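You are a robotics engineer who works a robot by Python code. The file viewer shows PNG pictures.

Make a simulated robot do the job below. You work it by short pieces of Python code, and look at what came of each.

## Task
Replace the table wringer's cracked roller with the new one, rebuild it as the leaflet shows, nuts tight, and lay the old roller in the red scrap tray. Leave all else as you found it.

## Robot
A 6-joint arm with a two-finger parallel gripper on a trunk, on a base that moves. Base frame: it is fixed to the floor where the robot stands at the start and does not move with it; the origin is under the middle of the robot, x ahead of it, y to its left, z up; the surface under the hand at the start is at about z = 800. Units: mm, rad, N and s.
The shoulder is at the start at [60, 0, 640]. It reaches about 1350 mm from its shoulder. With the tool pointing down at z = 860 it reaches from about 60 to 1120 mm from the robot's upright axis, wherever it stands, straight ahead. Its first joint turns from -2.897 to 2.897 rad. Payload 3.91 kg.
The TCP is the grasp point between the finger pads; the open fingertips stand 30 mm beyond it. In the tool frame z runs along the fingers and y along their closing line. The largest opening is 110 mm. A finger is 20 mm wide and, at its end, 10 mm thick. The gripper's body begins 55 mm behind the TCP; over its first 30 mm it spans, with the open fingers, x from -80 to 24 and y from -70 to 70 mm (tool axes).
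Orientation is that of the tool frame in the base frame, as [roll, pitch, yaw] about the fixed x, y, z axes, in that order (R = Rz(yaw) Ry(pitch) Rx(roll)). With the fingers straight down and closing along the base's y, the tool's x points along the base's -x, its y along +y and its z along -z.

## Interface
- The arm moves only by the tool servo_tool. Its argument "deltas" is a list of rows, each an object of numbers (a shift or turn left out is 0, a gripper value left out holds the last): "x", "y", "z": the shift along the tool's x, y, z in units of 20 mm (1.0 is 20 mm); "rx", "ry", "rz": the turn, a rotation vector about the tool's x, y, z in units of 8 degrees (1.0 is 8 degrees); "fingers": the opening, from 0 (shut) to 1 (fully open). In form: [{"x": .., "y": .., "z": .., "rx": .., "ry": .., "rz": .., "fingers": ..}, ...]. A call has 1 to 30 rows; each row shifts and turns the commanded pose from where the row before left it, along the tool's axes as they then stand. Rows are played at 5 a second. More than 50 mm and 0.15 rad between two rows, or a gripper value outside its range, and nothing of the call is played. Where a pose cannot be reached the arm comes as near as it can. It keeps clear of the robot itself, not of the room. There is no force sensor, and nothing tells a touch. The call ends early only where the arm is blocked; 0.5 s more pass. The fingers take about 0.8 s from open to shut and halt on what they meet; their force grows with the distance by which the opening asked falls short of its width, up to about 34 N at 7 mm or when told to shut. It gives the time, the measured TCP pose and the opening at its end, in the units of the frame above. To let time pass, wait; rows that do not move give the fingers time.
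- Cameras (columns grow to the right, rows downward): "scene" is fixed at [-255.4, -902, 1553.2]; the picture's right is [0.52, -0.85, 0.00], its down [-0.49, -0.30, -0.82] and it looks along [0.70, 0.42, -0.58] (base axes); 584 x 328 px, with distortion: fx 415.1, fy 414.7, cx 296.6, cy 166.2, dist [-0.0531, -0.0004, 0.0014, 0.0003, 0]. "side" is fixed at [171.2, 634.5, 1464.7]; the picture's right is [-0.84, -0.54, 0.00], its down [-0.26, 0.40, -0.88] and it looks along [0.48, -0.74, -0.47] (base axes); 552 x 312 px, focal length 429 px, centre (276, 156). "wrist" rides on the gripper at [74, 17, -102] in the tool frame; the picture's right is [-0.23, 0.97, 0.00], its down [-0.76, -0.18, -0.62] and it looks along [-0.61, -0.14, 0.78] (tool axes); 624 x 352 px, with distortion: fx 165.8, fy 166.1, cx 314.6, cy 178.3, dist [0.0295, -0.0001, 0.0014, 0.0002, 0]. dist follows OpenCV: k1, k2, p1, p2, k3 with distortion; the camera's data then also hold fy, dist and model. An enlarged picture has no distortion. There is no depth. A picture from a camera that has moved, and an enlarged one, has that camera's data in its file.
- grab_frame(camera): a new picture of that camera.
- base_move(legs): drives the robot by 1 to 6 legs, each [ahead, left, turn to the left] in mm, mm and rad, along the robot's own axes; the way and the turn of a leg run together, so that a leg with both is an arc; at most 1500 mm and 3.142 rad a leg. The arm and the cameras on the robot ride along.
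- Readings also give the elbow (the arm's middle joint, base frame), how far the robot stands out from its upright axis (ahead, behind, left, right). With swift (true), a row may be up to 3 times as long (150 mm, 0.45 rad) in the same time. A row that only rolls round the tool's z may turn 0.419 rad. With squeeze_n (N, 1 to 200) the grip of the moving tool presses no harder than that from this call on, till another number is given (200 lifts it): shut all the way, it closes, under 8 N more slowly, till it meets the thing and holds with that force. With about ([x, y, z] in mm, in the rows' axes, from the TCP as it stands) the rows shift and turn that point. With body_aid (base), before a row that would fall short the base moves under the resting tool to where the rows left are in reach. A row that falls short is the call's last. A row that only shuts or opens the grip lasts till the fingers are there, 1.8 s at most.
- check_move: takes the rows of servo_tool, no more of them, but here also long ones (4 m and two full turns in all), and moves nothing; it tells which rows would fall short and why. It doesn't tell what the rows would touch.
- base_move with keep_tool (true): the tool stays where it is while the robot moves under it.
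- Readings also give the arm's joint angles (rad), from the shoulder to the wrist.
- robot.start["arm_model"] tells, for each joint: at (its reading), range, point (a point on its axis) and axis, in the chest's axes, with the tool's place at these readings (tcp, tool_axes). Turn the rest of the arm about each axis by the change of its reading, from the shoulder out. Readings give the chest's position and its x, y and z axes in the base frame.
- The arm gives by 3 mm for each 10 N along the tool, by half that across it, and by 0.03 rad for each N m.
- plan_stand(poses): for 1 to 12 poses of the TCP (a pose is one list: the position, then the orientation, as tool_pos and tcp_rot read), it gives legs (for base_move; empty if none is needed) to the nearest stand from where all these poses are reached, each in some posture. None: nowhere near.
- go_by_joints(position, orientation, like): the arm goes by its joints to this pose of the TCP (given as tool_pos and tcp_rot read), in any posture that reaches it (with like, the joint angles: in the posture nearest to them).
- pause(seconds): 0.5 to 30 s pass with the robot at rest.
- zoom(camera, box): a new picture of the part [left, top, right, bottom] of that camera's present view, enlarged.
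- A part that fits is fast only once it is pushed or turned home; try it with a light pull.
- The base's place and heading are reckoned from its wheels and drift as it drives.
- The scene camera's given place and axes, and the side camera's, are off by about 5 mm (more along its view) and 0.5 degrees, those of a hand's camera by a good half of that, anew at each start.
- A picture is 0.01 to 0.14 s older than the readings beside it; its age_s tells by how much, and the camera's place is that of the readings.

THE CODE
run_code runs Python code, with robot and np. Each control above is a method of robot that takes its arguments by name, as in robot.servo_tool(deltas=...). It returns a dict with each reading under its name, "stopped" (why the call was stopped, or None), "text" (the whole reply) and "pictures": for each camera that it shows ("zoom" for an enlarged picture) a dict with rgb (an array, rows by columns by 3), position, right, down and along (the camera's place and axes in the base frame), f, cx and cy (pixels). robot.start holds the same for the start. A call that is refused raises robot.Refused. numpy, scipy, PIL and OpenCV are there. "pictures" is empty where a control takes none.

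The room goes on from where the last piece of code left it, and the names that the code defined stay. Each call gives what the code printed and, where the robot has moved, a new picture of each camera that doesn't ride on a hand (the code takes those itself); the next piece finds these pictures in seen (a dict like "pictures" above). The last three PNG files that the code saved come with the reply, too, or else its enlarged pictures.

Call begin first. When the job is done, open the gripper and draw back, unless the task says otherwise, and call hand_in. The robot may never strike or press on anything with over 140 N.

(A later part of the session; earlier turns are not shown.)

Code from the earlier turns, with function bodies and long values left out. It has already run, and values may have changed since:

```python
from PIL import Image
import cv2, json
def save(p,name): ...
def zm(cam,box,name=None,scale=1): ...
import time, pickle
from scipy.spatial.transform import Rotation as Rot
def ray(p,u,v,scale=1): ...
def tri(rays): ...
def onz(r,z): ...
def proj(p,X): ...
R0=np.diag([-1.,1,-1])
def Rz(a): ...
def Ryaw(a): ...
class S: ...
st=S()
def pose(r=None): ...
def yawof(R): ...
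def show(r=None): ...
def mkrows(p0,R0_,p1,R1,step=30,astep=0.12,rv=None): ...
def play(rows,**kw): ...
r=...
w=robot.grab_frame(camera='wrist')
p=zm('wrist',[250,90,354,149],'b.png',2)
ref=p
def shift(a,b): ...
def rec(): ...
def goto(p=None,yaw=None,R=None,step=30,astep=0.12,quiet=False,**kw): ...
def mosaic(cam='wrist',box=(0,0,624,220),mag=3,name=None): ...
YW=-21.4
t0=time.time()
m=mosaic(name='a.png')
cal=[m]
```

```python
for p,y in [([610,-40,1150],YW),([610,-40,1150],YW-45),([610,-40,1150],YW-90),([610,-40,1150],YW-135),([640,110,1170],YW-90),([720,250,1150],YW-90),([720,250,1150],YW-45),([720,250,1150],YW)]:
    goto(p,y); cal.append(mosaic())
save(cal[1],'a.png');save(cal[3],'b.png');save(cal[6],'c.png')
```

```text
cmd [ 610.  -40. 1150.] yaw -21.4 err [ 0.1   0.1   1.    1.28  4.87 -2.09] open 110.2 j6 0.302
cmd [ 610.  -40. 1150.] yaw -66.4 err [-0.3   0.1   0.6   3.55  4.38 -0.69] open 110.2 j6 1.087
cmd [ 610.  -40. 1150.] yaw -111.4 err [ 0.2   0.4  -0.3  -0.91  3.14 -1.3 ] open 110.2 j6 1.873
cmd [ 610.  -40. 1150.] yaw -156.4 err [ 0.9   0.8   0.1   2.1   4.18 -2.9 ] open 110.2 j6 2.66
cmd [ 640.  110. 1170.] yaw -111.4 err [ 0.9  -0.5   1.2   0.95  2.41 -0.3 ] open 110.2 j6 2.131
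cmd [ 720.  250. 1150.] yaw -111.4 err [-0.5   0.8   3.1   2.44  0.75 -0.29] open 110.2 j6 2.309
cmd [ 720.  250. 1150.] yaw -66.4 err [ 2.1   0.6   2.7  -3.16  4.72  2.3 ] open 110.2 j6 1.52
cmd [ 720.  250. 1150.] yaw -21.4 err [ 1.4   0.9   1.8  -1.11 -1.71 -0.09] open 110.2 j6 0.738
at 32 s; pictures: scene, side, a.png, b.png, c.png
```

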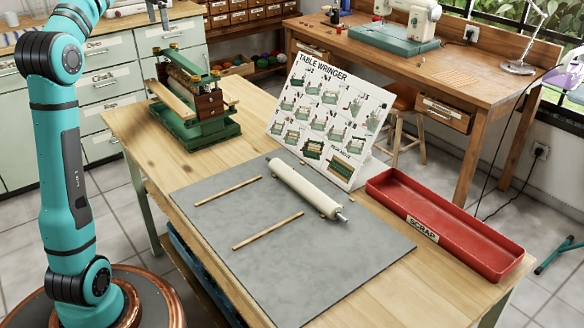

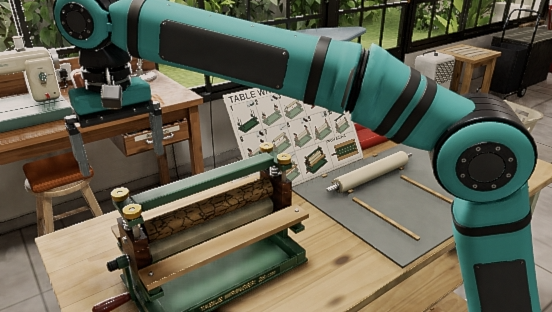

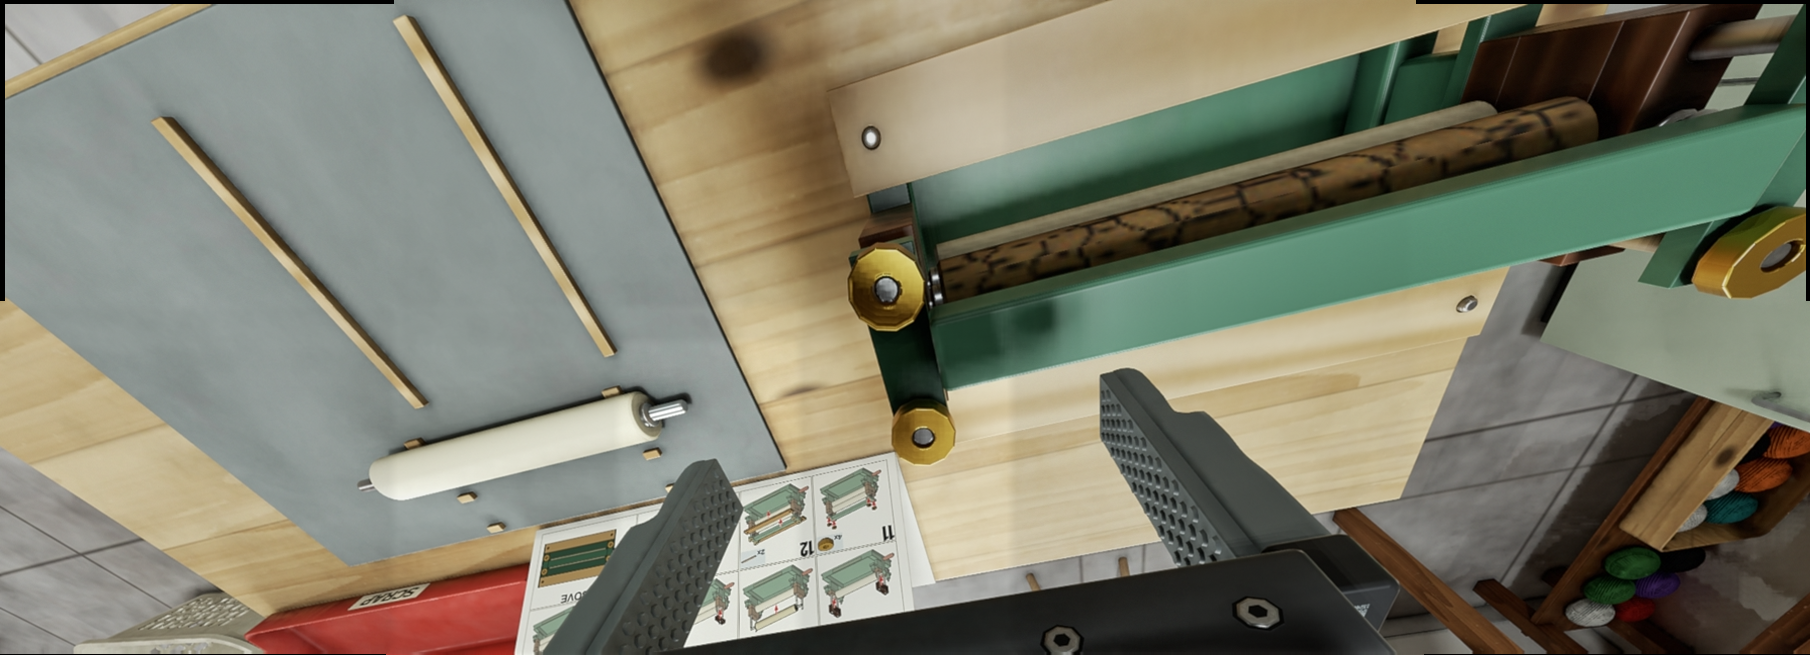

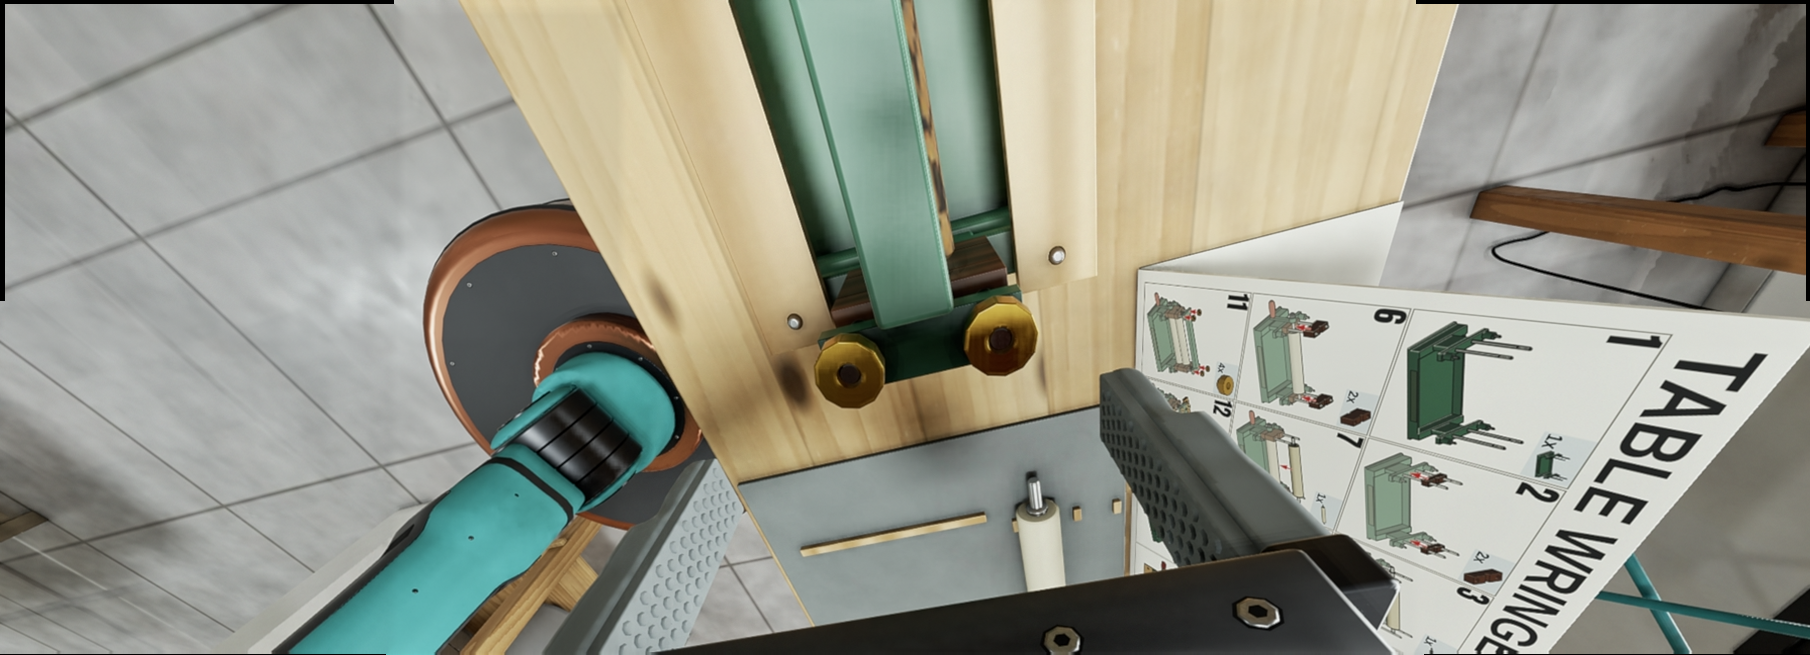

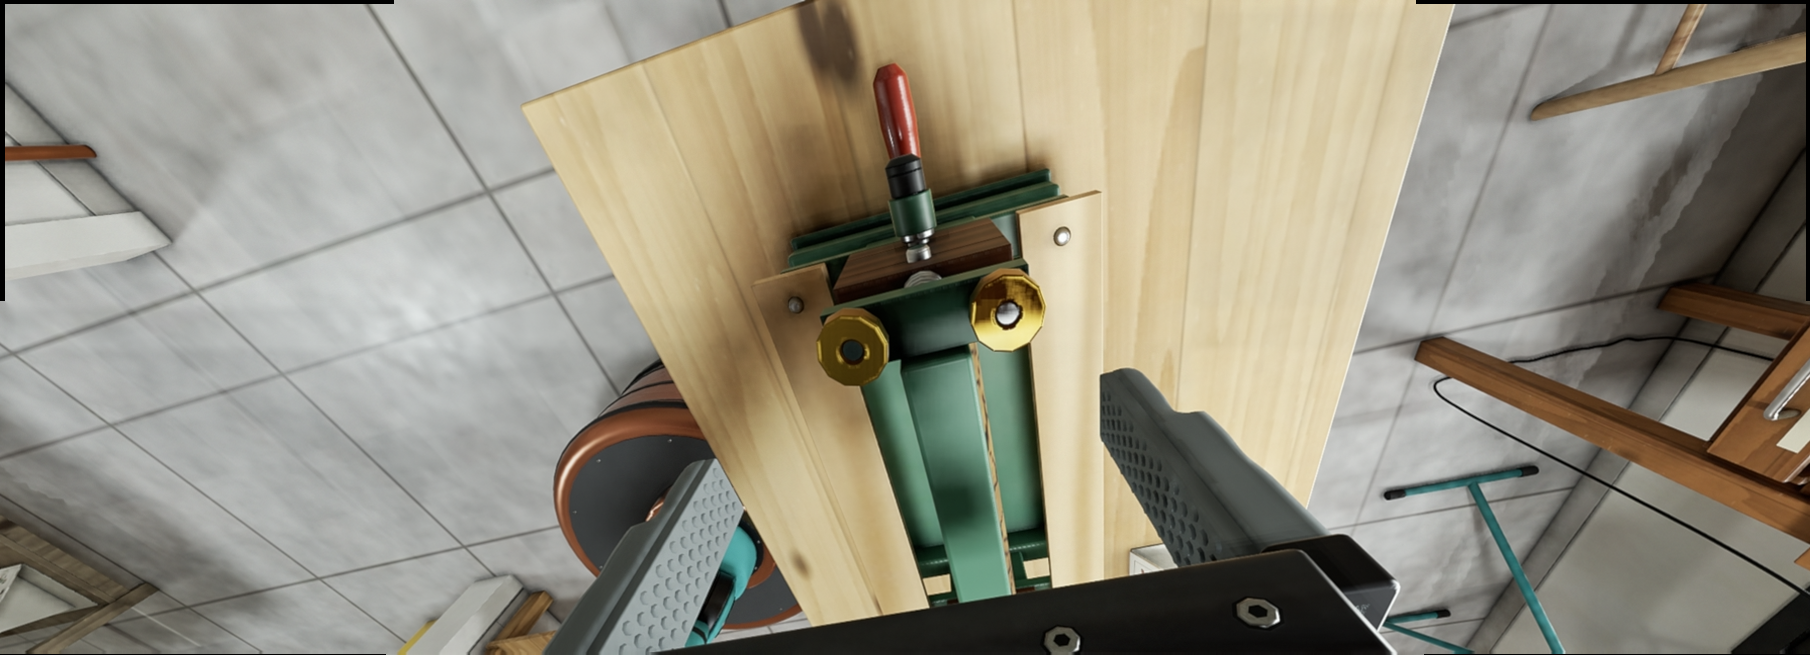

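```python
for p,y in [([720,250,1150],YW+45),([720,250,1150],YW+90),([720,250,1150],YW+135),([640,110,1170],YW+160),([640,110,1170],YW+90),([610,-40,1150],YW+90),([610,-40,1150],YW+135),([610,-40,1150],YW+45),([500,-250,1150],YW),([480,-450,1150],YW),([480,-450,1150],YW-60)]:
    goto(p,y); cal.append(mosaic())
save(cal[10],'a.png');save(cal[17],'b.png');save(cal[19],'c.png')
```

```text
cmd [ 720.  250. 1150.] yaw 23.6 err [ 1.5   1.4   1.3  -5.12 -2.24  0.69] open 110.2 j6 -0.049
cmd [ 720.  250. 1150.] yaw 68.6 err [ 0.9   2.5   1.7  -4.67 -0.95 -1.7 ] open 110.2 j6 -0.831
cmd [ 720.  250. 1150.] yaw 113.6 err [ 0.9   0.1   0.8   0.13 -2.78  3.9 ] open 110.2 j6 -1.62
cmd [ 640.  110. 1170.] yaw 138.6 err [ 0.9  -2.2   1.9  -2.7   2.37  1.57] open 110.2 j6 -2.236
cmd [ 640.  110. 1170.] yaw 68.6 err [ 1.8  -0.2   0.8   1.51  1.12  6.3 ] open 110.2 j6 -1.016
cmd [ 610.  -40. 1150.] yaw 68.6 err [ 1.2  -0.2   3.1   3.37  0.4   6.3 ] open 110.2 j6 -1.278
cmd [ 610.  -40. 1150.] yaw 113.6 err [ 1.3  -1.2   1.   -0.13  2.78  5.9 ] open 110.2 j6 -2.061
cmd [ 610.  -40. 1150.] yaw 23.6 err [ 0.5  -0.9   1.9  -0.94  6.14 -2.31] open 110.2 j6 -0.483
cmd [ 500. -250. 1150.] yaw -21.4 err [ 1.6  -1.3   2.6  -2.78  0.01  2.91] open 110.2 j6 -0.148
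cmd [ 480. -450. 1150.] yaw -21.4 err [ 2.4  -0.7   0.8  -0.19  1.15  2.91] open 110.2 j6 -0.45
cmd [ 480. -450. 1150.] yaw -81.4 err [ 4.1   0.9   1.5   5.18 -0.82  2.1 ] open 110.2 j6 0.6
at 58 s; pictures: scene, side, a.png, b.png, c.png
```

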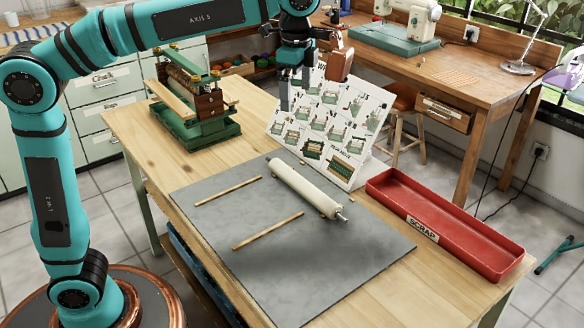

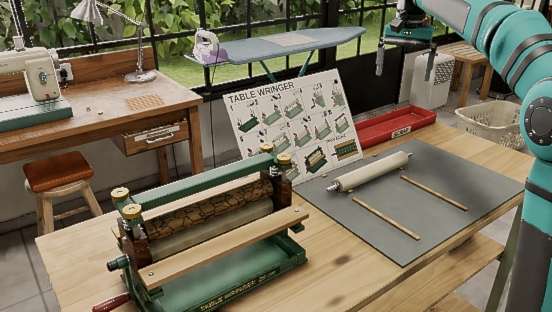

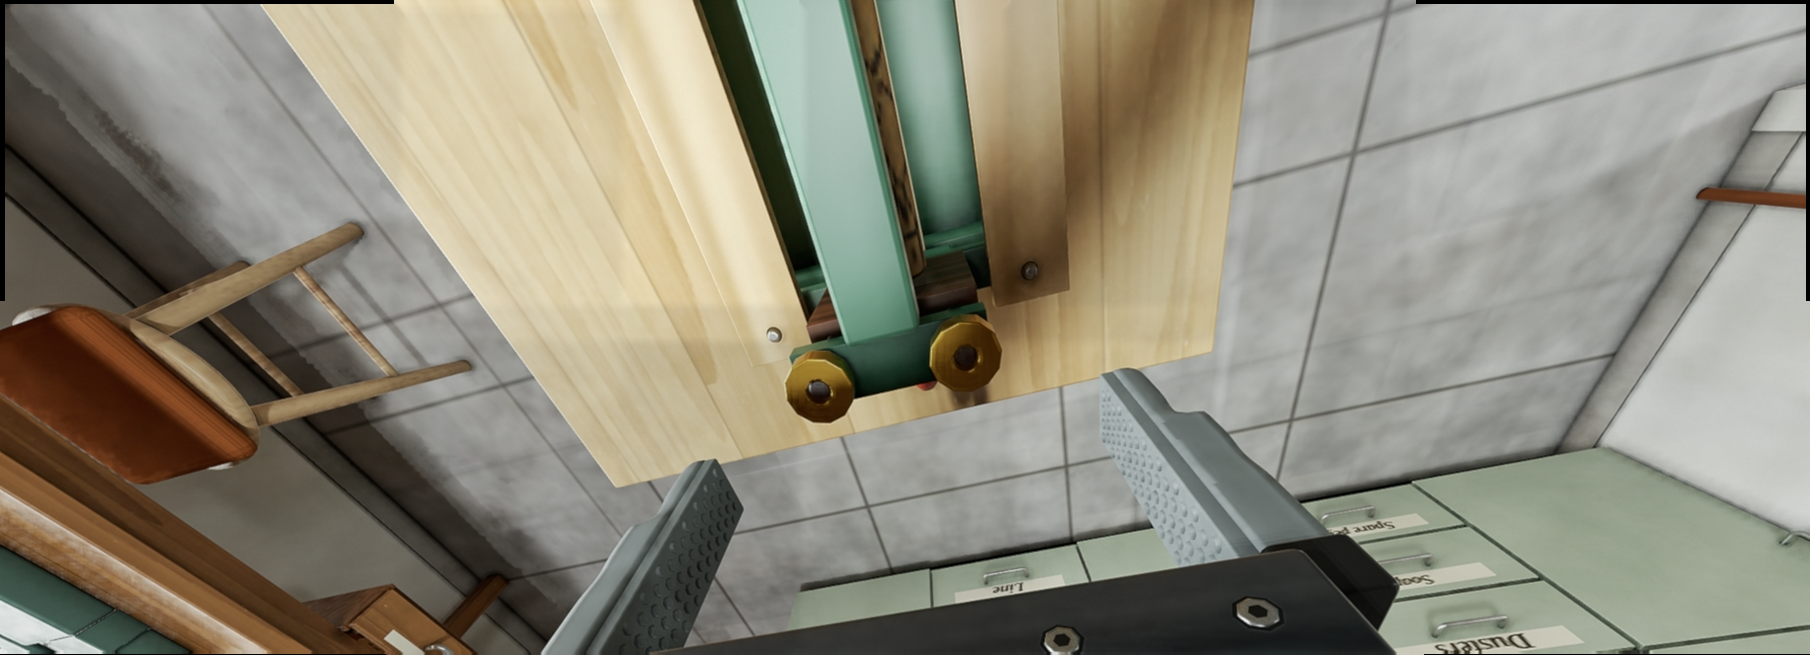

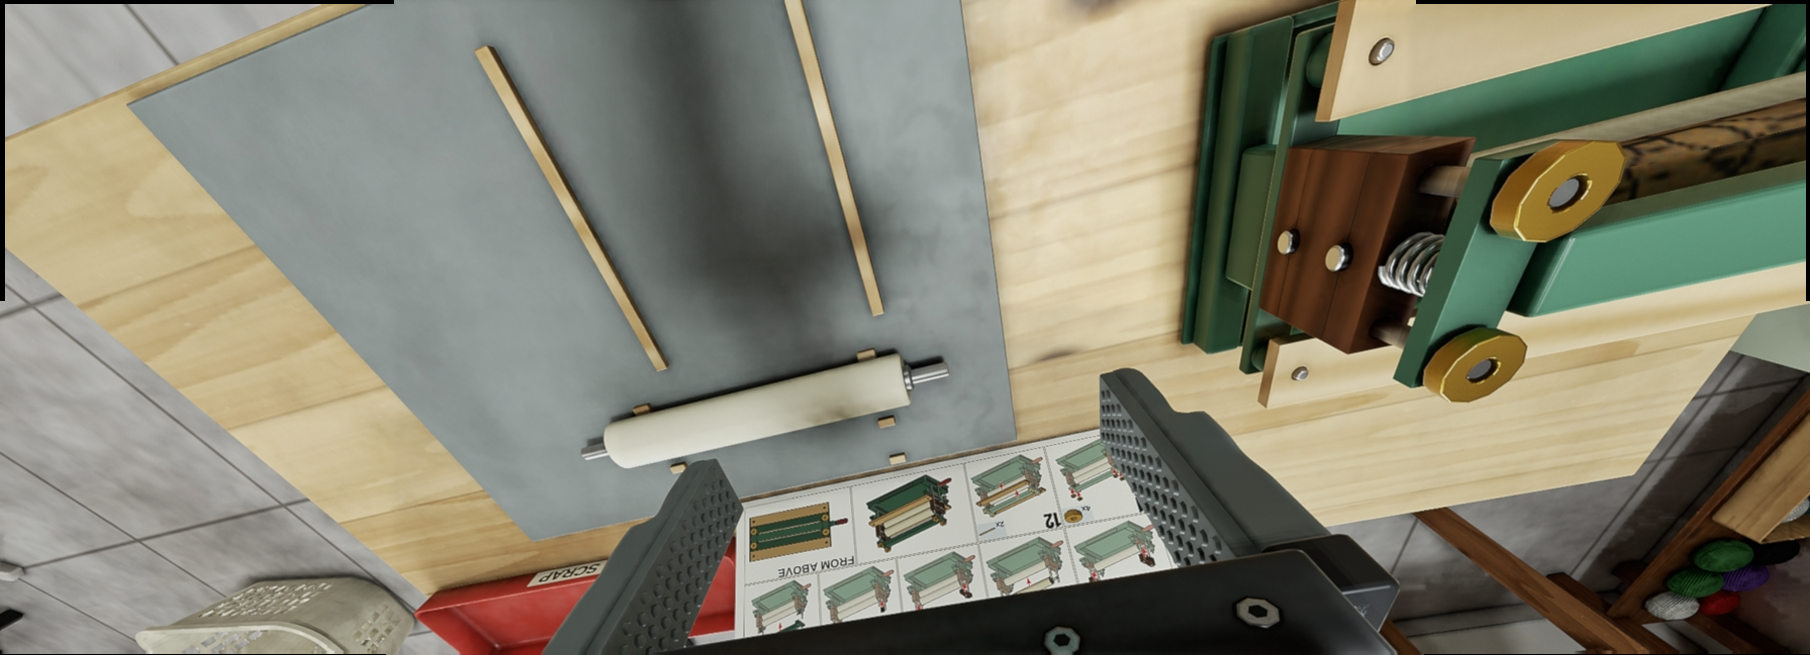

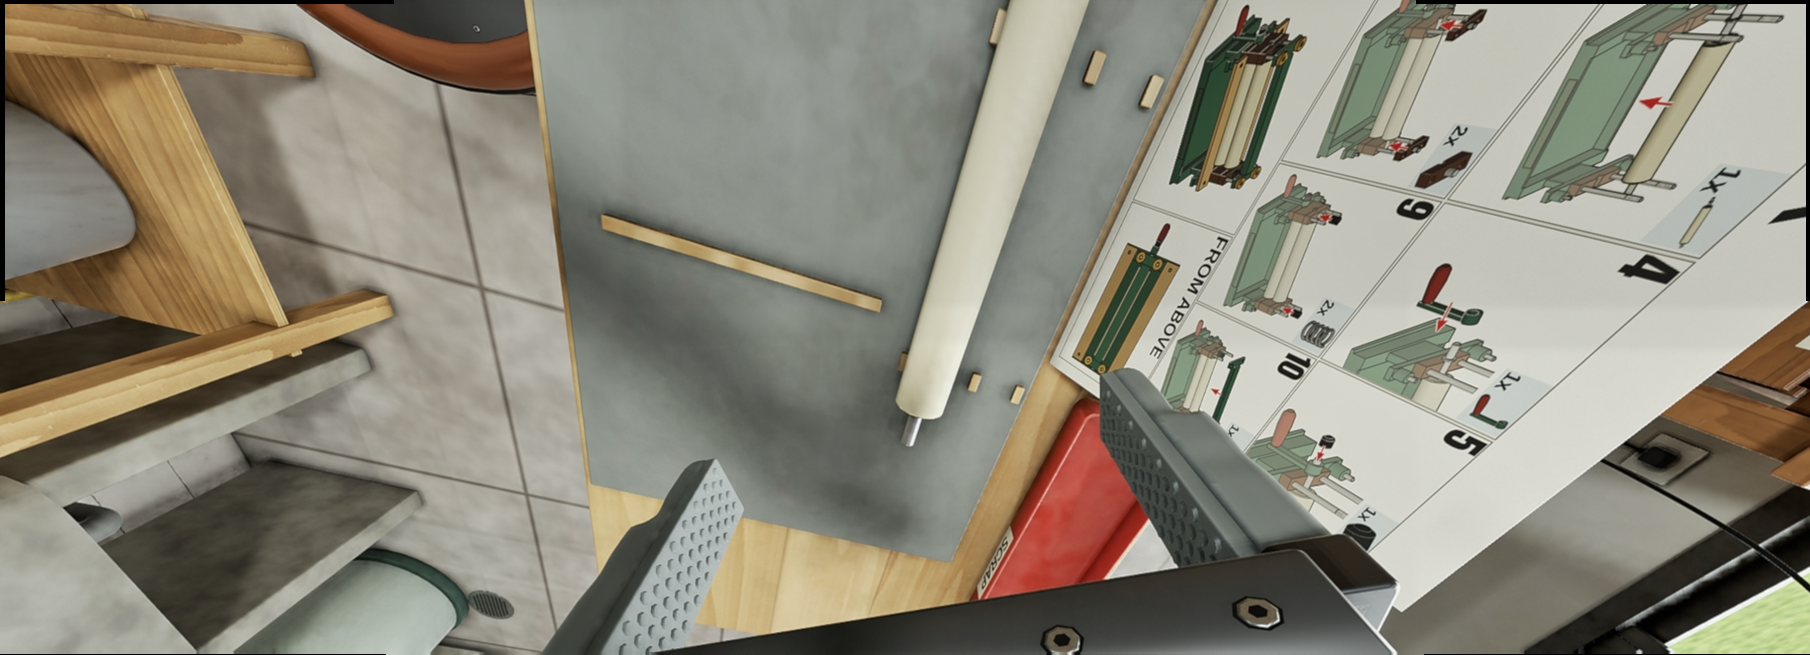

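```python
pickle.dump(cal,open('cal.pkl','wb'))
def camR(p): 
    M=np.stack([p['right'],p['down'],p['along']],1); U,_,V=np.linalg.svd(M); return U@V
rel=[(m['tool'][1].T@(m['position']-m['tool'][0]), m['tool'][1].T@camR(m)) for m in cal]
tm0=np.mean([r[0] for r in rel],0); Rm0=Rot.from_matrix([r[1] for r in rel]).mean().as_matrix()
print(tm0,np.std([r[0] for r in rel],0)); print(np.std([Rot.from_matrix(Rm0.T@r[1]).as_rotvec()*1000 for r in rel],0))
def gmask(m):
    M=np.full(m['rgb'].shape[:2],255,np.uint8)
    cv2.fillPoly(M,[np.array([[520,660],[600,520],[690,445],[730,445],[760,510],[730,620],[1150,555],[1085,440],[1085,355],[1150,355],[1220,400],[1310,520],[1370,520],[1415,580],[1410,660]])],0)
    M[:12]=0;M[-8:]=0;M[:,:12]=0;M[:,-12:]=0
    return M
sift=cv2.SIFT_create(contrastThreshold=0.012,edgeThreshold=8)
def feats(m,mask=None):
    K=np.array([[m['f'],0,m['cx']],[0,m['f'],m['cy']],[0,0,1]])
    Rc=camR(m); Rv=np.array([[0,-1,0],[-1,0,0],[0,0,-1.]]).T
    fv=560;Kv=np.array([[fv,0,1100],[0,fv,1100],[0,0,1.]])
    H=Kv@Rv.T@Rc@np.linalg.inv(K)
    g=cv2.cvtColor(m['rgb'],cv2.COLOR_RGB2GRAY)
    mask=gmask(m) if mask is None else mask
    yy,xx=np.mgrid[:g.shape[0],:g.shape[1]]
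    wv=H[2,0]*xx+H[2,1]*yy+H[2,2]
    mask=mask*(wv>0.05)
    gv=cv2.warpPerspective(g,H,(2200,2200),flags=cv2.INTER_CUBIC); mv=cv2.warpPerspective(mask.astype(np.uint8),H,(2200,2200),flags=cv2.INTER_NEAREST)
    kp,de=sift.detectAndCompute(gv,cv2.erode(mv,np.ones((7,7),np.uint8)))
    pts=np.array([k.pt for k in kp])-0.25; sz=np.array([k.size for k in kp]); an=np.array([k.angle for k in kp])
    uv=cv2.perspectiveTransform(pts[None],np.linalg.inv(H))[0]
    de=np.sqrt(de/de.sum(1,keepdims=True))
    k=sz<20
    return dict(uv=uv[k],xy=(uv[k]-[m['cx'],m['cy']])/m['f'],de=de[k],sz=sz[k],an=an[k])
t0=time.time()
F=[feats(m) for m in cal]; print([len(f['uv']) for f in F],time.time()-t0)
def dirs(m,f):
    d=np.c_[f['xy'],np.ones(len(f['xy']))]@camR(m).T; return d/np.linalg.norm(d,axis=1,keepdims=True)
def match(mi,fi,mj,fj,tol=0.02):
    di,dj=dirs(mi,fi),dirs(mj,fj); b=mj['position']-mi['position']; b=b/np.linalg.norm(b)
    n=np.cross(di,b); n/=np.linalg.norm(n,axis=1,keepdims=True)
    E=np.abs(n@dj.T); Sx=fi['de']@fj['de'].T
    da=np.abs((fi['an'][:,None]-fj['an'][None]+180)%360-180)
    Sx[(E>tol)|(da>25)]=0
    o=np.argsort(-Sx,1)[:,:2]; r=np.arange(len(Sx)); s1,s2=Sx[r,o[:,0]],Sx[r,o[:,1]]
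    d1,d2=np.sqrt(np.maximum(2-2*s1,0)),np.sqrt(np.maximum(2-2*s2,0))
    ok=(d1<0.42)&(d1<0.7*d2)&(Sx.argmax(0)[o[:,0]]==r)
    return r[ok],o[ok,0]
MM={}
for i in range(len(cal)):
    for j in range(i+1,len(cal)):
        MM[i,j]=match(cal[i],F[i],cal[j],F[j])
print(np.array([[len(MM.get((min(i,j),max(i,j)),[[]])[0]) for j in range(len(cal))] for i in range(len(cal))]),time.time()-t0)
```

```text
[  73.45   17.39 -102.4 ] [0.8  1.01 0.99]
[1.56 1.31 1.75]
[2662, 2917, 2647, 2439, 2034, 1880, 1651, 1834, 2371, 2330, 1814, 1697, 1839, 1833, 2288, 1997, 4135, 3371, 3323, 2460] 141.27892541885376
[[  0 265 113  60 121  50  21  37 252 116  46 108  47  63  32  76 106  83  45  16]
 [265   0 333 205 135  20   7  22 141 102  23 105  40  36 128 114 324 287  63  24]
 [113 333   0 226 144  34  23 122  57  95 109   5 133 144 198  87 221  64  49 156]
 [ 60 205 226   0 146 197  85  17  16  89   7  65  48  33 281  71 346  29  23  57]
 [121 135 144 146   0  46  65   7  33  43  88  30  69  82 141  57 408  62  26  16]
 [ 50  20  34 197  46   0 202  33  37  97  42 109  48  75  64  51  27   9  16  15]
 [ 21   7  23  85  65 202   0  71  34  89  78 110  28  77  55  37  20   8  13   9]
 [ 37  22 122  17   7  33  71   0  77  53 132  80  26  49  46  53  15  13  10  33]
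 [252 141  57  16  33  37  34  77   0 194  47 103  51  17  20  76  42  54  26   2]
 [116 102  95  89  43  97  89  53 194   0  78  65 104  32  31  31 182  18  17   3]
 [ 46  23 109   7  88  42  78 132  47  78   0 104  70 204 144  50  31  19   9   3]
 [108 105   5  65  30 109 110  80 103  65 104   0  94  25  22 153  22  33  15   3]
 [ 47  40 133  48  69  48  28  26  51 104  70  94   0  38  30 107 124  14   4  73]
 [ 63  36 144  33  82  75  77  49  17  32 204  25  38   0 194  34  37  10  13   1]
 [ 32 128 198 281 141  64  55  46  20  31 144  22  30 194   0 106 259  92  37  24]
 [ 76 114  87  71  57  51  37  53  76  31  50 153 107  34 106   0  41  72  36  51]
 [106 324 221 346 408  27  20  15  42 182  31  22 124  37 259  41   0 336  91  41]
 [ 83 287  64  29  62   9   8  13  54  18  19  33  14  10  92  72 336   0 433 160]
 [ 45  63  49  23  26  16  13  10  26  17   9  15   4  13  37  36  91 433   0 301]
 [ 16  24 156  57  16  15   9  33   2   3   3   3  73   1  24  51  41 160 301   0]] 241.36582231521606
at 58 s; pictures: none, as the robot has not moved
```

```python
import scipy.sparse as sp
tmN=np.array([73.7,17.2,-102.3]); RmN=Rm0.copy(); tmN=tm0.copy()
def toolavg(m):
    p1,R1=m['tool']; R2=camR(m)@RmN.T; 
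    R=Rot.from_matrix([R1,R2]).mean().as_matrix(); p2=m['position']-R@tmN
    return (p1+p2)/2,R
# pairwise tracks by union-find
par={}
def fnd(a):
    while par.setdefault(a,a)!=a:
        par[a]=par[par[a]]; a=par[a]
    return a
TA=[toolavg(m) for m in cal]
Cp=np.array([p+R@tmN for p,R in TA]); CR=np.array([R@RmN for p,R in TA])
def pairtri(Cp,CR,i,j,a,b):
    di=np.c_[F[i]['xy'][a],np.ones(len(a))]@CR[i].T; dj=np.c_[F[j]['xy'][b],np.ones(len(b))]@CR[j].T
    di/=np.linalg.norm(di,axis=1,keepdims=True);dj/=np.linalg.norm(dj,axis=1,keepdims=True)
    w=Cp[j]-Cp[i]; c=(di*dj).sum(1); d1=di@w; d2=dj@w
    s=(d1-c*d2)/(1-c*c+1e-12); t=(c*d1-d2)/(1-c*c+1e-12)
    P=Cp[i]+di*s[:,None]; Q=Cp[j]+dj*t[:,None]
    return (P+Q)/2,np.linalg.norm(P-Q,axis=1)/np.maximum(np.minimum(s,t),1),s,t
def buildobs(Cp,CR,tol):
    oc=[];op=[];ox=[];X=[]
    for (i,j),(a,b) in MM.items():
        if len(a)==0: continue
        P,e,s,t=pairtri(Cp,CR,i,j,a,b)
        ok=(e<tol)&(s>80)&(t>80)&(P[:,2]>-30)&(P[:,2]<1120)&(s<2500)
        for k in np.where(ok)[0]:
            n=len(X);X.append(P[k]);oc+= [i,j];op+=[n,n];ox+=[F[i]['xy'][a[k]],F[j]['xy'][b[k]]]
    return np.array(oc),np.array(op),np.array(ox),np.array(X)
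def skew(v):
    Z=np.zeros(len(v));return np.stack([np.stack([Z,-v[:,2],v[:,1]],1),np.stack([v[:,2],Z,-v[:,0]],1),np.stack([-v[:,1],v[:,0],Z],1)],1)
def BA(Cp,CR,X,oc,op,ox,TA,tm,Rm,iters=10,sig=0.5/505,infl=3.):
    Cp=Cp.copy();CR=CR.copy();X=X.copy();tm=tm.copy();Rm=Rm.copy();nc=len(Cp)
    for it in range(iters):
        D=X[op]-Cp[oc]; Rt=CR[oc].transpose(0,2,1); Y=np.einsum('nij,nj->ni',Rt,D)
        r=Y[:,:2]/Y[:,2:]-ox; e=np.linalg.norm(r,axis=1)
        s=sig*max(1,6-it)
        w=1/np.sqrt(1+(e/s)**2)/sig/infl*(Y[:,2]>10)
        Jp=np.zeros((len(r),2,3));Jp[:,0,0]=Jp[:,1,1]=1/Y[:,2];Jp[:,:,2]=-Y[:,:2]/Y[:,2:]**2
        JX=Jp@Rt*w[:,None,None]; JC=np.concatenate([-JX,JX@skew(D)],2); rw=r*w[:,None]
        n=len(r);rows=np.arange(2*n).reshape(n,2)
        A=sp.csr_matrix((JC.ravel(),(np.repeat(rows.ravel(),6),(oc[:,None,None]*6+np.arange(6)+np.zeros((1,2,1),int)).ravel())),shape=(2*n,6*nc+6))
        B=sp.csr_matrix((JX.ravel(),(np.repeat(rows.ravel(),3),(op[:,None,None]*3+np.arange(3)+np.zeros((1,2,1),int)).ravel())),shape=(2*n,3*len(X)))
        V=np.zeros((len(X),3,3));np.add.at(V,op,JX.transpose(0,2,1)@JX);V+=np.eye(3)*1e-7
        Vi=sp.bsr_matrix((np.linalg.inv(V),np.arange(len(X)),np.arange(len(X)+1))).tocsr()
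        W=(A.T@B); H=(A.T@A-W@Vi@W.T).toarray(); gX=B.T@rw.ravel(); g=A.T@rw.ravel()-W@(Vi@gX)
        def pri(dx):
            out=[];t_=tm+dx[-6:-3];R_=Rot.from_rotvec(dx[-3:]).as_matrix()@Rm
            d=dx[:-6].reshape(nc,6);Rc=Rot.from_rotvec(d[:,3:]).as_matrix()@CR;Rtool=Rc@R_.T;pt=Cp+d[:,:3]-Rtool@t_
            ep=pt-np.array([t[0] for t in TA]); er=Rot.from_matrix(Rtool@np.array([t[1].T for t in TA])).as_rotvec()
            return np.r_[ep.ravel()/0.45,er.ravel()/0.0009,(t_-tmN)/3,Rot.from_matrix(R_@RmN.T).as_rotvec()/0.01]
        z=np.zeros(6*nc+6);r0=pri(z);J=np.stack([(pri(z+1e-5*np.eye(len(z))[k])-r0)/1e-5 for k in range(len(z))],1)
        H+=J.T@J;g+=J.T@r0;dx=-np.linalg.solve(H,g);dX=-(Vi@(gX+W.T@dx)).reshape(-1,3)
        d=dx[:-6].reshape(nc,6);Cp+=d[:,:3];CR=Rot.from_rotvec(d[:,3:]).as_matrix()@CR;X+=np.clip(dX,-100,100);tm+=dx[-6:-3];Rm=Rot.from_rotvec(dx[-3:]).as_matrix()@Rm
    print('median px',np.median(e)*505,'n',len(X),'prior rms pos/rot',r0[:3*nc].std()*.45,r0[3*nc:6*nc].std()*.9,'mount',tm,Rot.from_matrix(Rm@RmN.T).as_rotvec()*1000,'sd',np.sqrt(np.diag(np.linalg.inv(H))[-6:])*[1,1,1,1e3,1e3,1e3])
    return Cp,CR,X,tm,Rm,e
t0=time.time()
oc,op,ox,X=buildobs(Cp,CR,0.02)
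Cp,CR,X,tm,Rm,e=BA(Cp,CR,X,oc,op,ox,TA,tmN,RmN)
oc,op,ox,X=buildobs(Cp,CR,0.003)
Cp,CR,X,tm,Rm,e=BA(Cp,CR,X,oc,op,ox,TA,tm,Rm)
print(time.time()-t0)
h,b=np.histogram(X[:,2],np.arange(790,815,0.5));print(list(zip(b,h)))
h,b=np.histogram(X[:,2],np.arange(-10,15,1));print(list(zip(b,h)))
```

```text
median px 0.11499424127029445 n 13597 prior rms pos/rot 0.3278634878807835 0.6040418708491376 mount [  71.83   19.33 -102.7 ] [-0.57  0.22  3.77] sd [0.14 0.13 2.97 0.22 0.26 0.59]
median px 0.11062708129382234 n 12180 prior rms pos/rot 0.3270679091194425 0.6066827110604965 mount [  71.82   19.34 -102.71] [-0.56  0.22  3.77] sd [0.14 0.12 2.98 0.22 0.26 0.59]
1.7690966129302979
[(np.float64(790.0), np.int64(1)), (np.float64(790.5), np.int64(2)), (np.float64(791.0), np.int64(7)), (np.float64(791.5), np.int64(4)), (np.float64(792.0), np.int64(4)), (np.float64(792.5), np.int64(0)), (np.float64(793.0), np.int64(6)), (np.float64(793.5), np.int64(10)), (np.float64(794.0), np.int64(10)), (np.float64(794.5), np.int64(8)), (np.float64(795.0), np.int64(10)), (np.float64(795.5), np.int64(9)), (np.float64(796.0), np.int64(15)), (np.float64(796.5), np.int64(9)), (np.float64(797.0), np.int64(27)), (np.float64(797.5), np.int64(30)), (np.float64(798.0), np.int64(47)), (np.float64(798.5), np.int64(71)), (np.float64(799.0), np.int64(97)), (np.float64(799.5), np.int64(163)), (np.float64(800.0), np.int64(256)), (np.float64(800.5), np.int64(338)), (np.float64(801.0), np.int64(298)), (np.float64(801.5), np.int64(198)), (np.float64(802.0), np.int64(140)), (np.float64(802.5), np.int64(82)), (np.float64(803.0), np.int64(67)), (np.float64(803.5), np.int64(65)), (np.float64(804.0), np.int64(31)), (np.float64(804.5), np.int64(29)), (np.float64(805.0), np.int64(28)), (np.float64(805.5), np.int64(29)), (np.float64(806.0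), np.int64(23)), (np.float64(806.5), np.int64(20)), (np.float64(807.0), np.int64(25)), (np.float64(807.5), np.int64(19)), (np.float64(808.0), np.int64(20)), (np.float64(808.5), np.int64(20)), (np.float64(809.0), np.int64(11)), (np.float64(809.5), np.int64(18)), (np.float64(810.0), np.int64(9)), (np.float64(810.5), np.int64(10)), (np.float64(811.0), np.int64(9)), (np.float64(811.5), np.int64(18)), (np.float64(812.0), np.int64(16)), (np.float64(812.5), np.int64(18)), (np.float64(813.0), np.int64(22)), (np.float64(813.5), np.int64(19)), (np.float64(814.0), np.int64(30))]
[(np.int64(-10), np.int64(48)), (np.int64(-9), np.int64(64)), (np.int64(-8), np.int64(40)), (np.int64(-7), np.int64(69)), (np.int64(-6), np.int64(77)), (np.int64(-5), np.int64(76)), (np.int64(-4), np.int64(97)), (np.int64(-3), np.int64(96)), (np.int64(-2), np.int64(122)), (np.int64(-1), np.int64(128)), (np.int64(0), np.int64(129)), (np.int64(1), np.int64(140)), (np.int64(2), np.int64(115)), (np.int64(3), np.int64(129)), (np.int64(4), np.int64(101)), (np.int64(5), np.int64(86)), (np.int64(6), np.int64(82)), (np.int64(7), np.int64(63)), (np.int64(8), np.int64(69)), (np.int64(9), np.int64(50)), (np.int64(10), np.int64(33)), (np.int64(11), np.int64(32)), (np.int64(12), np.int64(32)), (np.int64(13), np.int64(42))]
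at 58 s; pictures: none, as the robot has not moved
```

```python
tm[2]+=0.7; Cp[:,2]-=0.7; X[:,2]-=0.7
TM,RM=tm.copy(),Rm.copy()
def setcam(m,p,R):
    m['position']=np.array(p);m['right'],m['down'],m['along']=R[:,0].copy(),R[:,1].copy(),R[:,2].copy()
for m,p,R in zip(cal,Cp,CR):
    setcam(m,p,R); m['T']=(p-R@RM.T@TM,R@RM.T)
def shot(box=(0,0,624,220),mag=3,name=None):
    m=mosaic('wrist',box,mag,name); p,R=toolavg(m); m['T']=(p,R); setcam(m,p+R@TM,R@RM); return m
def ortho(m,o,a,b,ra,rb,res=5):
    # image x along a, image y (down) along b
    A=np.arange(ra[0],ra[1],1/res);B=np.arange(rb[0],rb[1],1/res)
    P=np.array(o)+A[None,:,None]*np.array(a)+B[:,None,None]*np.array(b)
    uv=proj(m,P.reshape(-1,3)).reshape(len(B),len(A),2).astype(np.float32)
    uv[((P-m['position'])@m['along'])<=0]=-10
    return cv2.remap(m['rgb'],uv[...,0],uv[...,1],cv2.INTER_CUBIC)
def grid(im,ra,rb,res,g=10,lab=True,col=(0,255,255),alpha=0.35):
    o=im.copy()
    for x in np.arange(np.ceil(ra[0]/g)*g,ra[1],g):
        u=int(round((x-ra[0])*res));cv2.line(o,(u,0),(u,im.shape[0]),col,1)
    for y in np.arange(np.ceil(rb[0]/g)*g,rb[1],g):
        v=int(round((y-rb[0])*res));cv2.line(o,(0,v),(im.shape[1],v),col,1)
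    o=cv2.addWeighted(o,alpha,im,1-alpha,0)
    if lab:
        for x in np.arange(np.ceil(ra[0]/g)*g,ra[1],g): cv2.putText(o,'%g'%x,(int((x-ra[0])*res)+2,12),0,0.4,(255,0,255),1,cv2.LINE_AA)
        for y in np.arange(np.ceil(rb[0]/g)*g,rb[1],g): cv2.putText(o,'%g'%y,(2,int((y-rb[0])*res)-2),0,0.4,(255,0,255),1,cv2.LINE_AA)
    return o
def tile(ims,nc,name):
    h=max(i.shape[0] for i in ims);w=max(i.shape[1] for i in ims);nr=-(-len(ims)//nc)
    o=np.zeros((nr*(h+4),nc*(w+4),3),np.uint8)
    for k,i in enumerate(ims): o[k//nc*(h+4):k//nc*(h+4)+i.shape[0],k%nc*(w+4):k%nc*(w+4)+i.shape[1]]=i
    Image.fromarray(o).save(name)
nNR=tri([ray(cal[1],886,289),ray(cal[3],849,374),ray(cal[17],1566,192),ray(cal[0],628,386)])
nFR=tri([ray(cal[1],923,437),ray(cal[3],1000,340),ray(cal[17],1480,369)])
nNL=tri([ray(cal[0],1277,231),ray(cal[6],852,350),ray(cal[10],966,356)])
nFL=tri([ray(cal[0],1251,370),ray(cal[6],1008,313),ray(cal[10],818,390)])
print(nNR,nFR,nNL,nFL,sep='\n')
N=np.array([nNR[0],nFR[0],nNL[0],nFL[0]])
WO=np.r_[N.mean(0)[:2],0]; du=(N[2]+N[3]-N[0]-N[1])/2; YW=np.degrees(np.arctan2(-du[0],du[1])); print(WO,YW,np.linalg.norm(du),np.linalg.norm(N[1]-N[0]),np.linalg.norm(N[3]-N[2]))
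# wringer frame: a = away from robot, b = to the left (long axis)
def W(a,b,z): return WO+Rz(YW)@np.array([a,b,z],float)
def toW(p): return (np.array(p)-WO)@Rz(YW)
EA,EB,EZ=Rz(YW).T
def top(m,z,ra,rb,res=5,g=10):
    return grid(ortho(m,W(0,0,z),EA,-EB,ra,(-rb[1],-rb[0]),res),ra,(-rb[1],-rb[0]),res,g)
tile([top(cal[i],N[:,2].mean(),(-60,60),(-190,-130),5) for i in [1,2,3,4,14,15]]+[top(cal[i],N[:,2].mean(),(-60,60),(130,190),5) for i in [6,7,8,9,10,11]],3,'a.png')
```

```text
(array([ 584.85,  -32.05, 1046.  ]), [0.15, 0.4, 0.09, 0.32])
(array([ 644.44,  -55.71, 1046.08]), [0.25, 0.17, 0.12])
(array([ 702.05,  266.02, 1045.62]), [0.41, 0.48, 0.4])
(array([ 762.03,  242.29, 1046.12]), [0.54, 0.32, 0.49])
[673.34 105.14   0.  ] -21.498912000269527 320.323289397295 64.11950838308378 64.5045637005356
at 58 s; pictures: a.png
```

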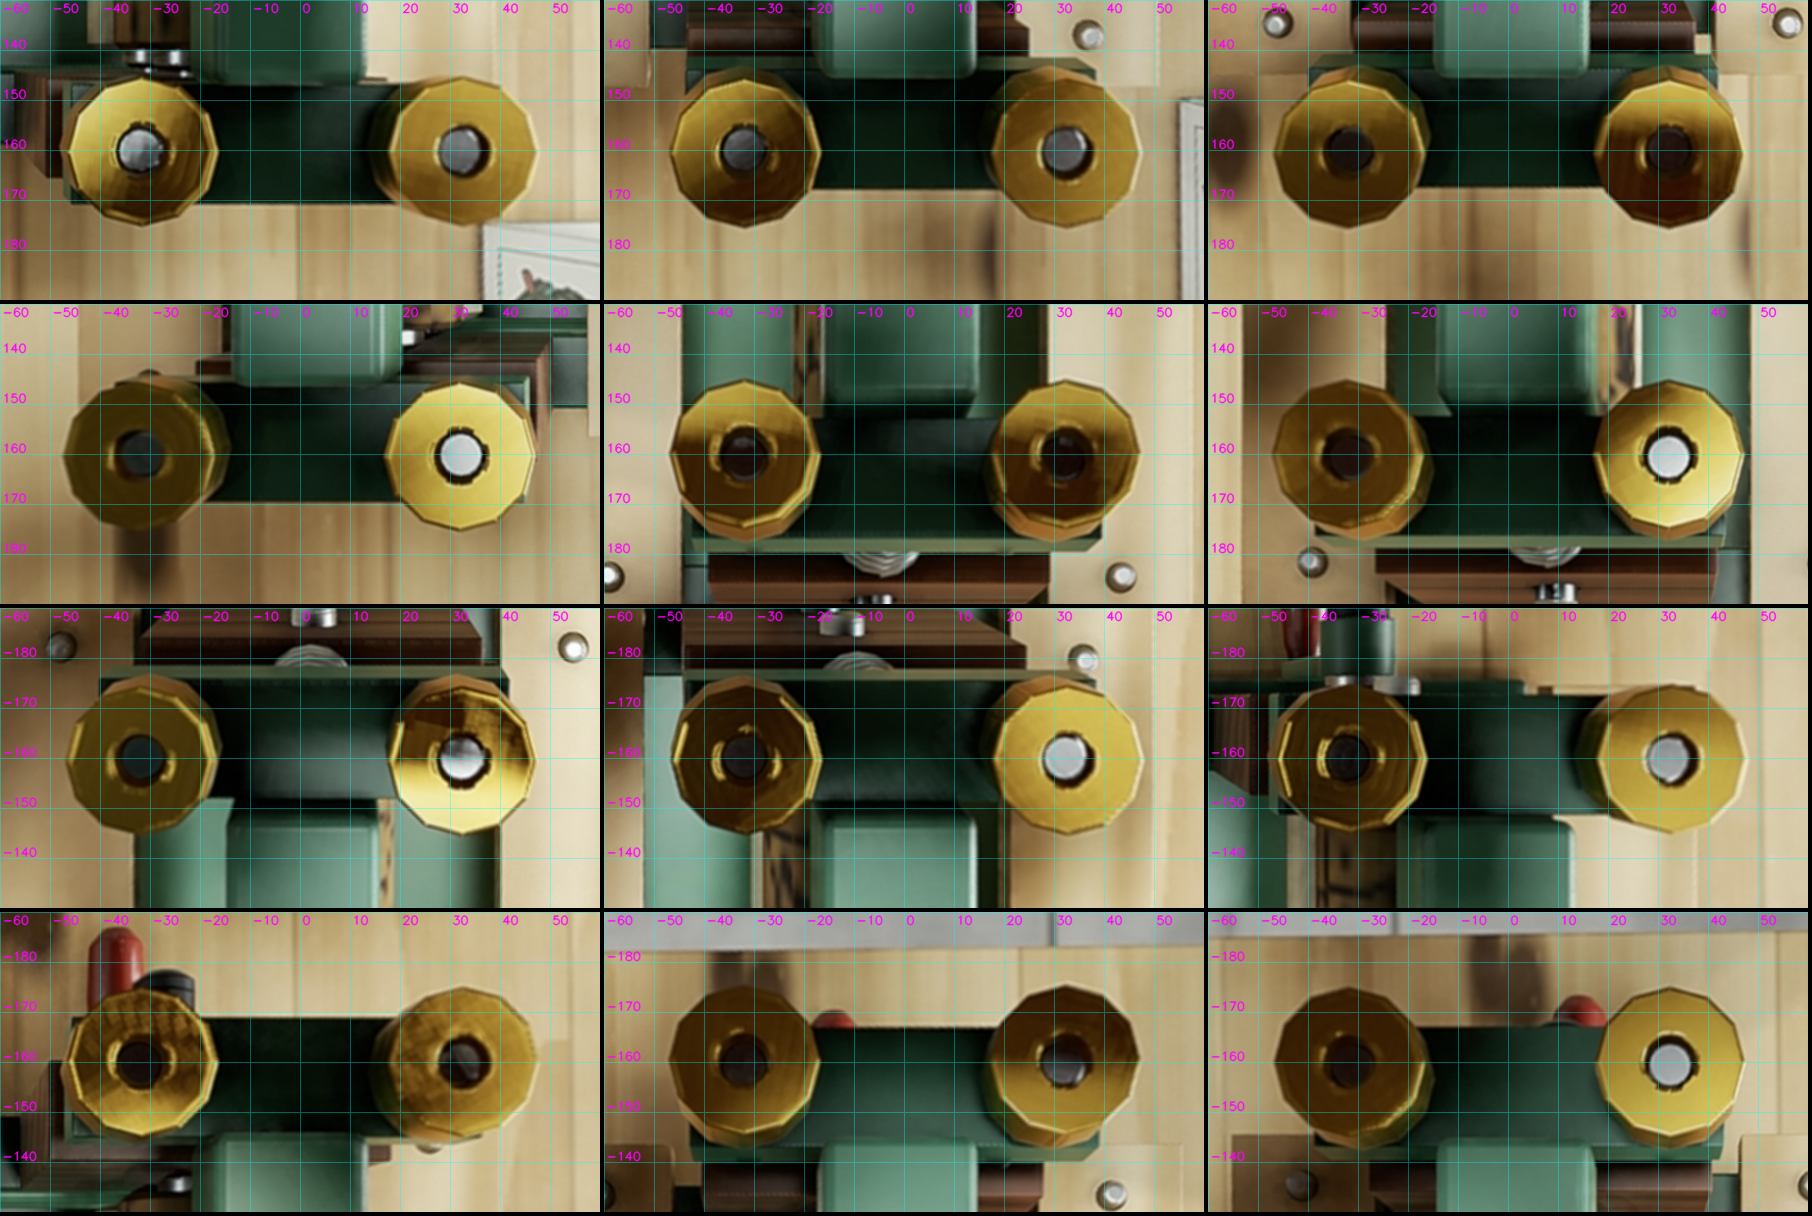

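```python
t0=time.time()
msc=mosaic('scene',(90,20,560,328),3); msd=mosaic('side',(30,60,552,312),3)
save(msc,'a.png'); save(msd,'b.png'); print(msc['rgb'].shape,msd['rgb'].shape,time.time()-t0)
def endv(m,b,ra,rz,res=6,g=10):
    return grid(ortho(m,W(0,b,0),EA,-EZ,ra,(-rz[1],-rz[0]),res),ra,(-rz[1],-rz[0]),res,g)
def sidev(m,a,rb,rz,res=6,g=10):
    return grid(ortho(m,W(a,0,0),-EB,-EZ,(-rb[1],-rb[0]),(-rz[1],-rz[0]),res),(-rb[1],-rb[0]),(-rz[1],-rz[0]),res,g)
tile([endv(cal[i],-172,(-70,70),(900,1060)) for i in [17,16]],2,'c.png')
```

```text
(926, 1408, 3) (756, 1566, 3) 23.38947582244873
at 58 s; pictures: a.png, b.png, c.png
```

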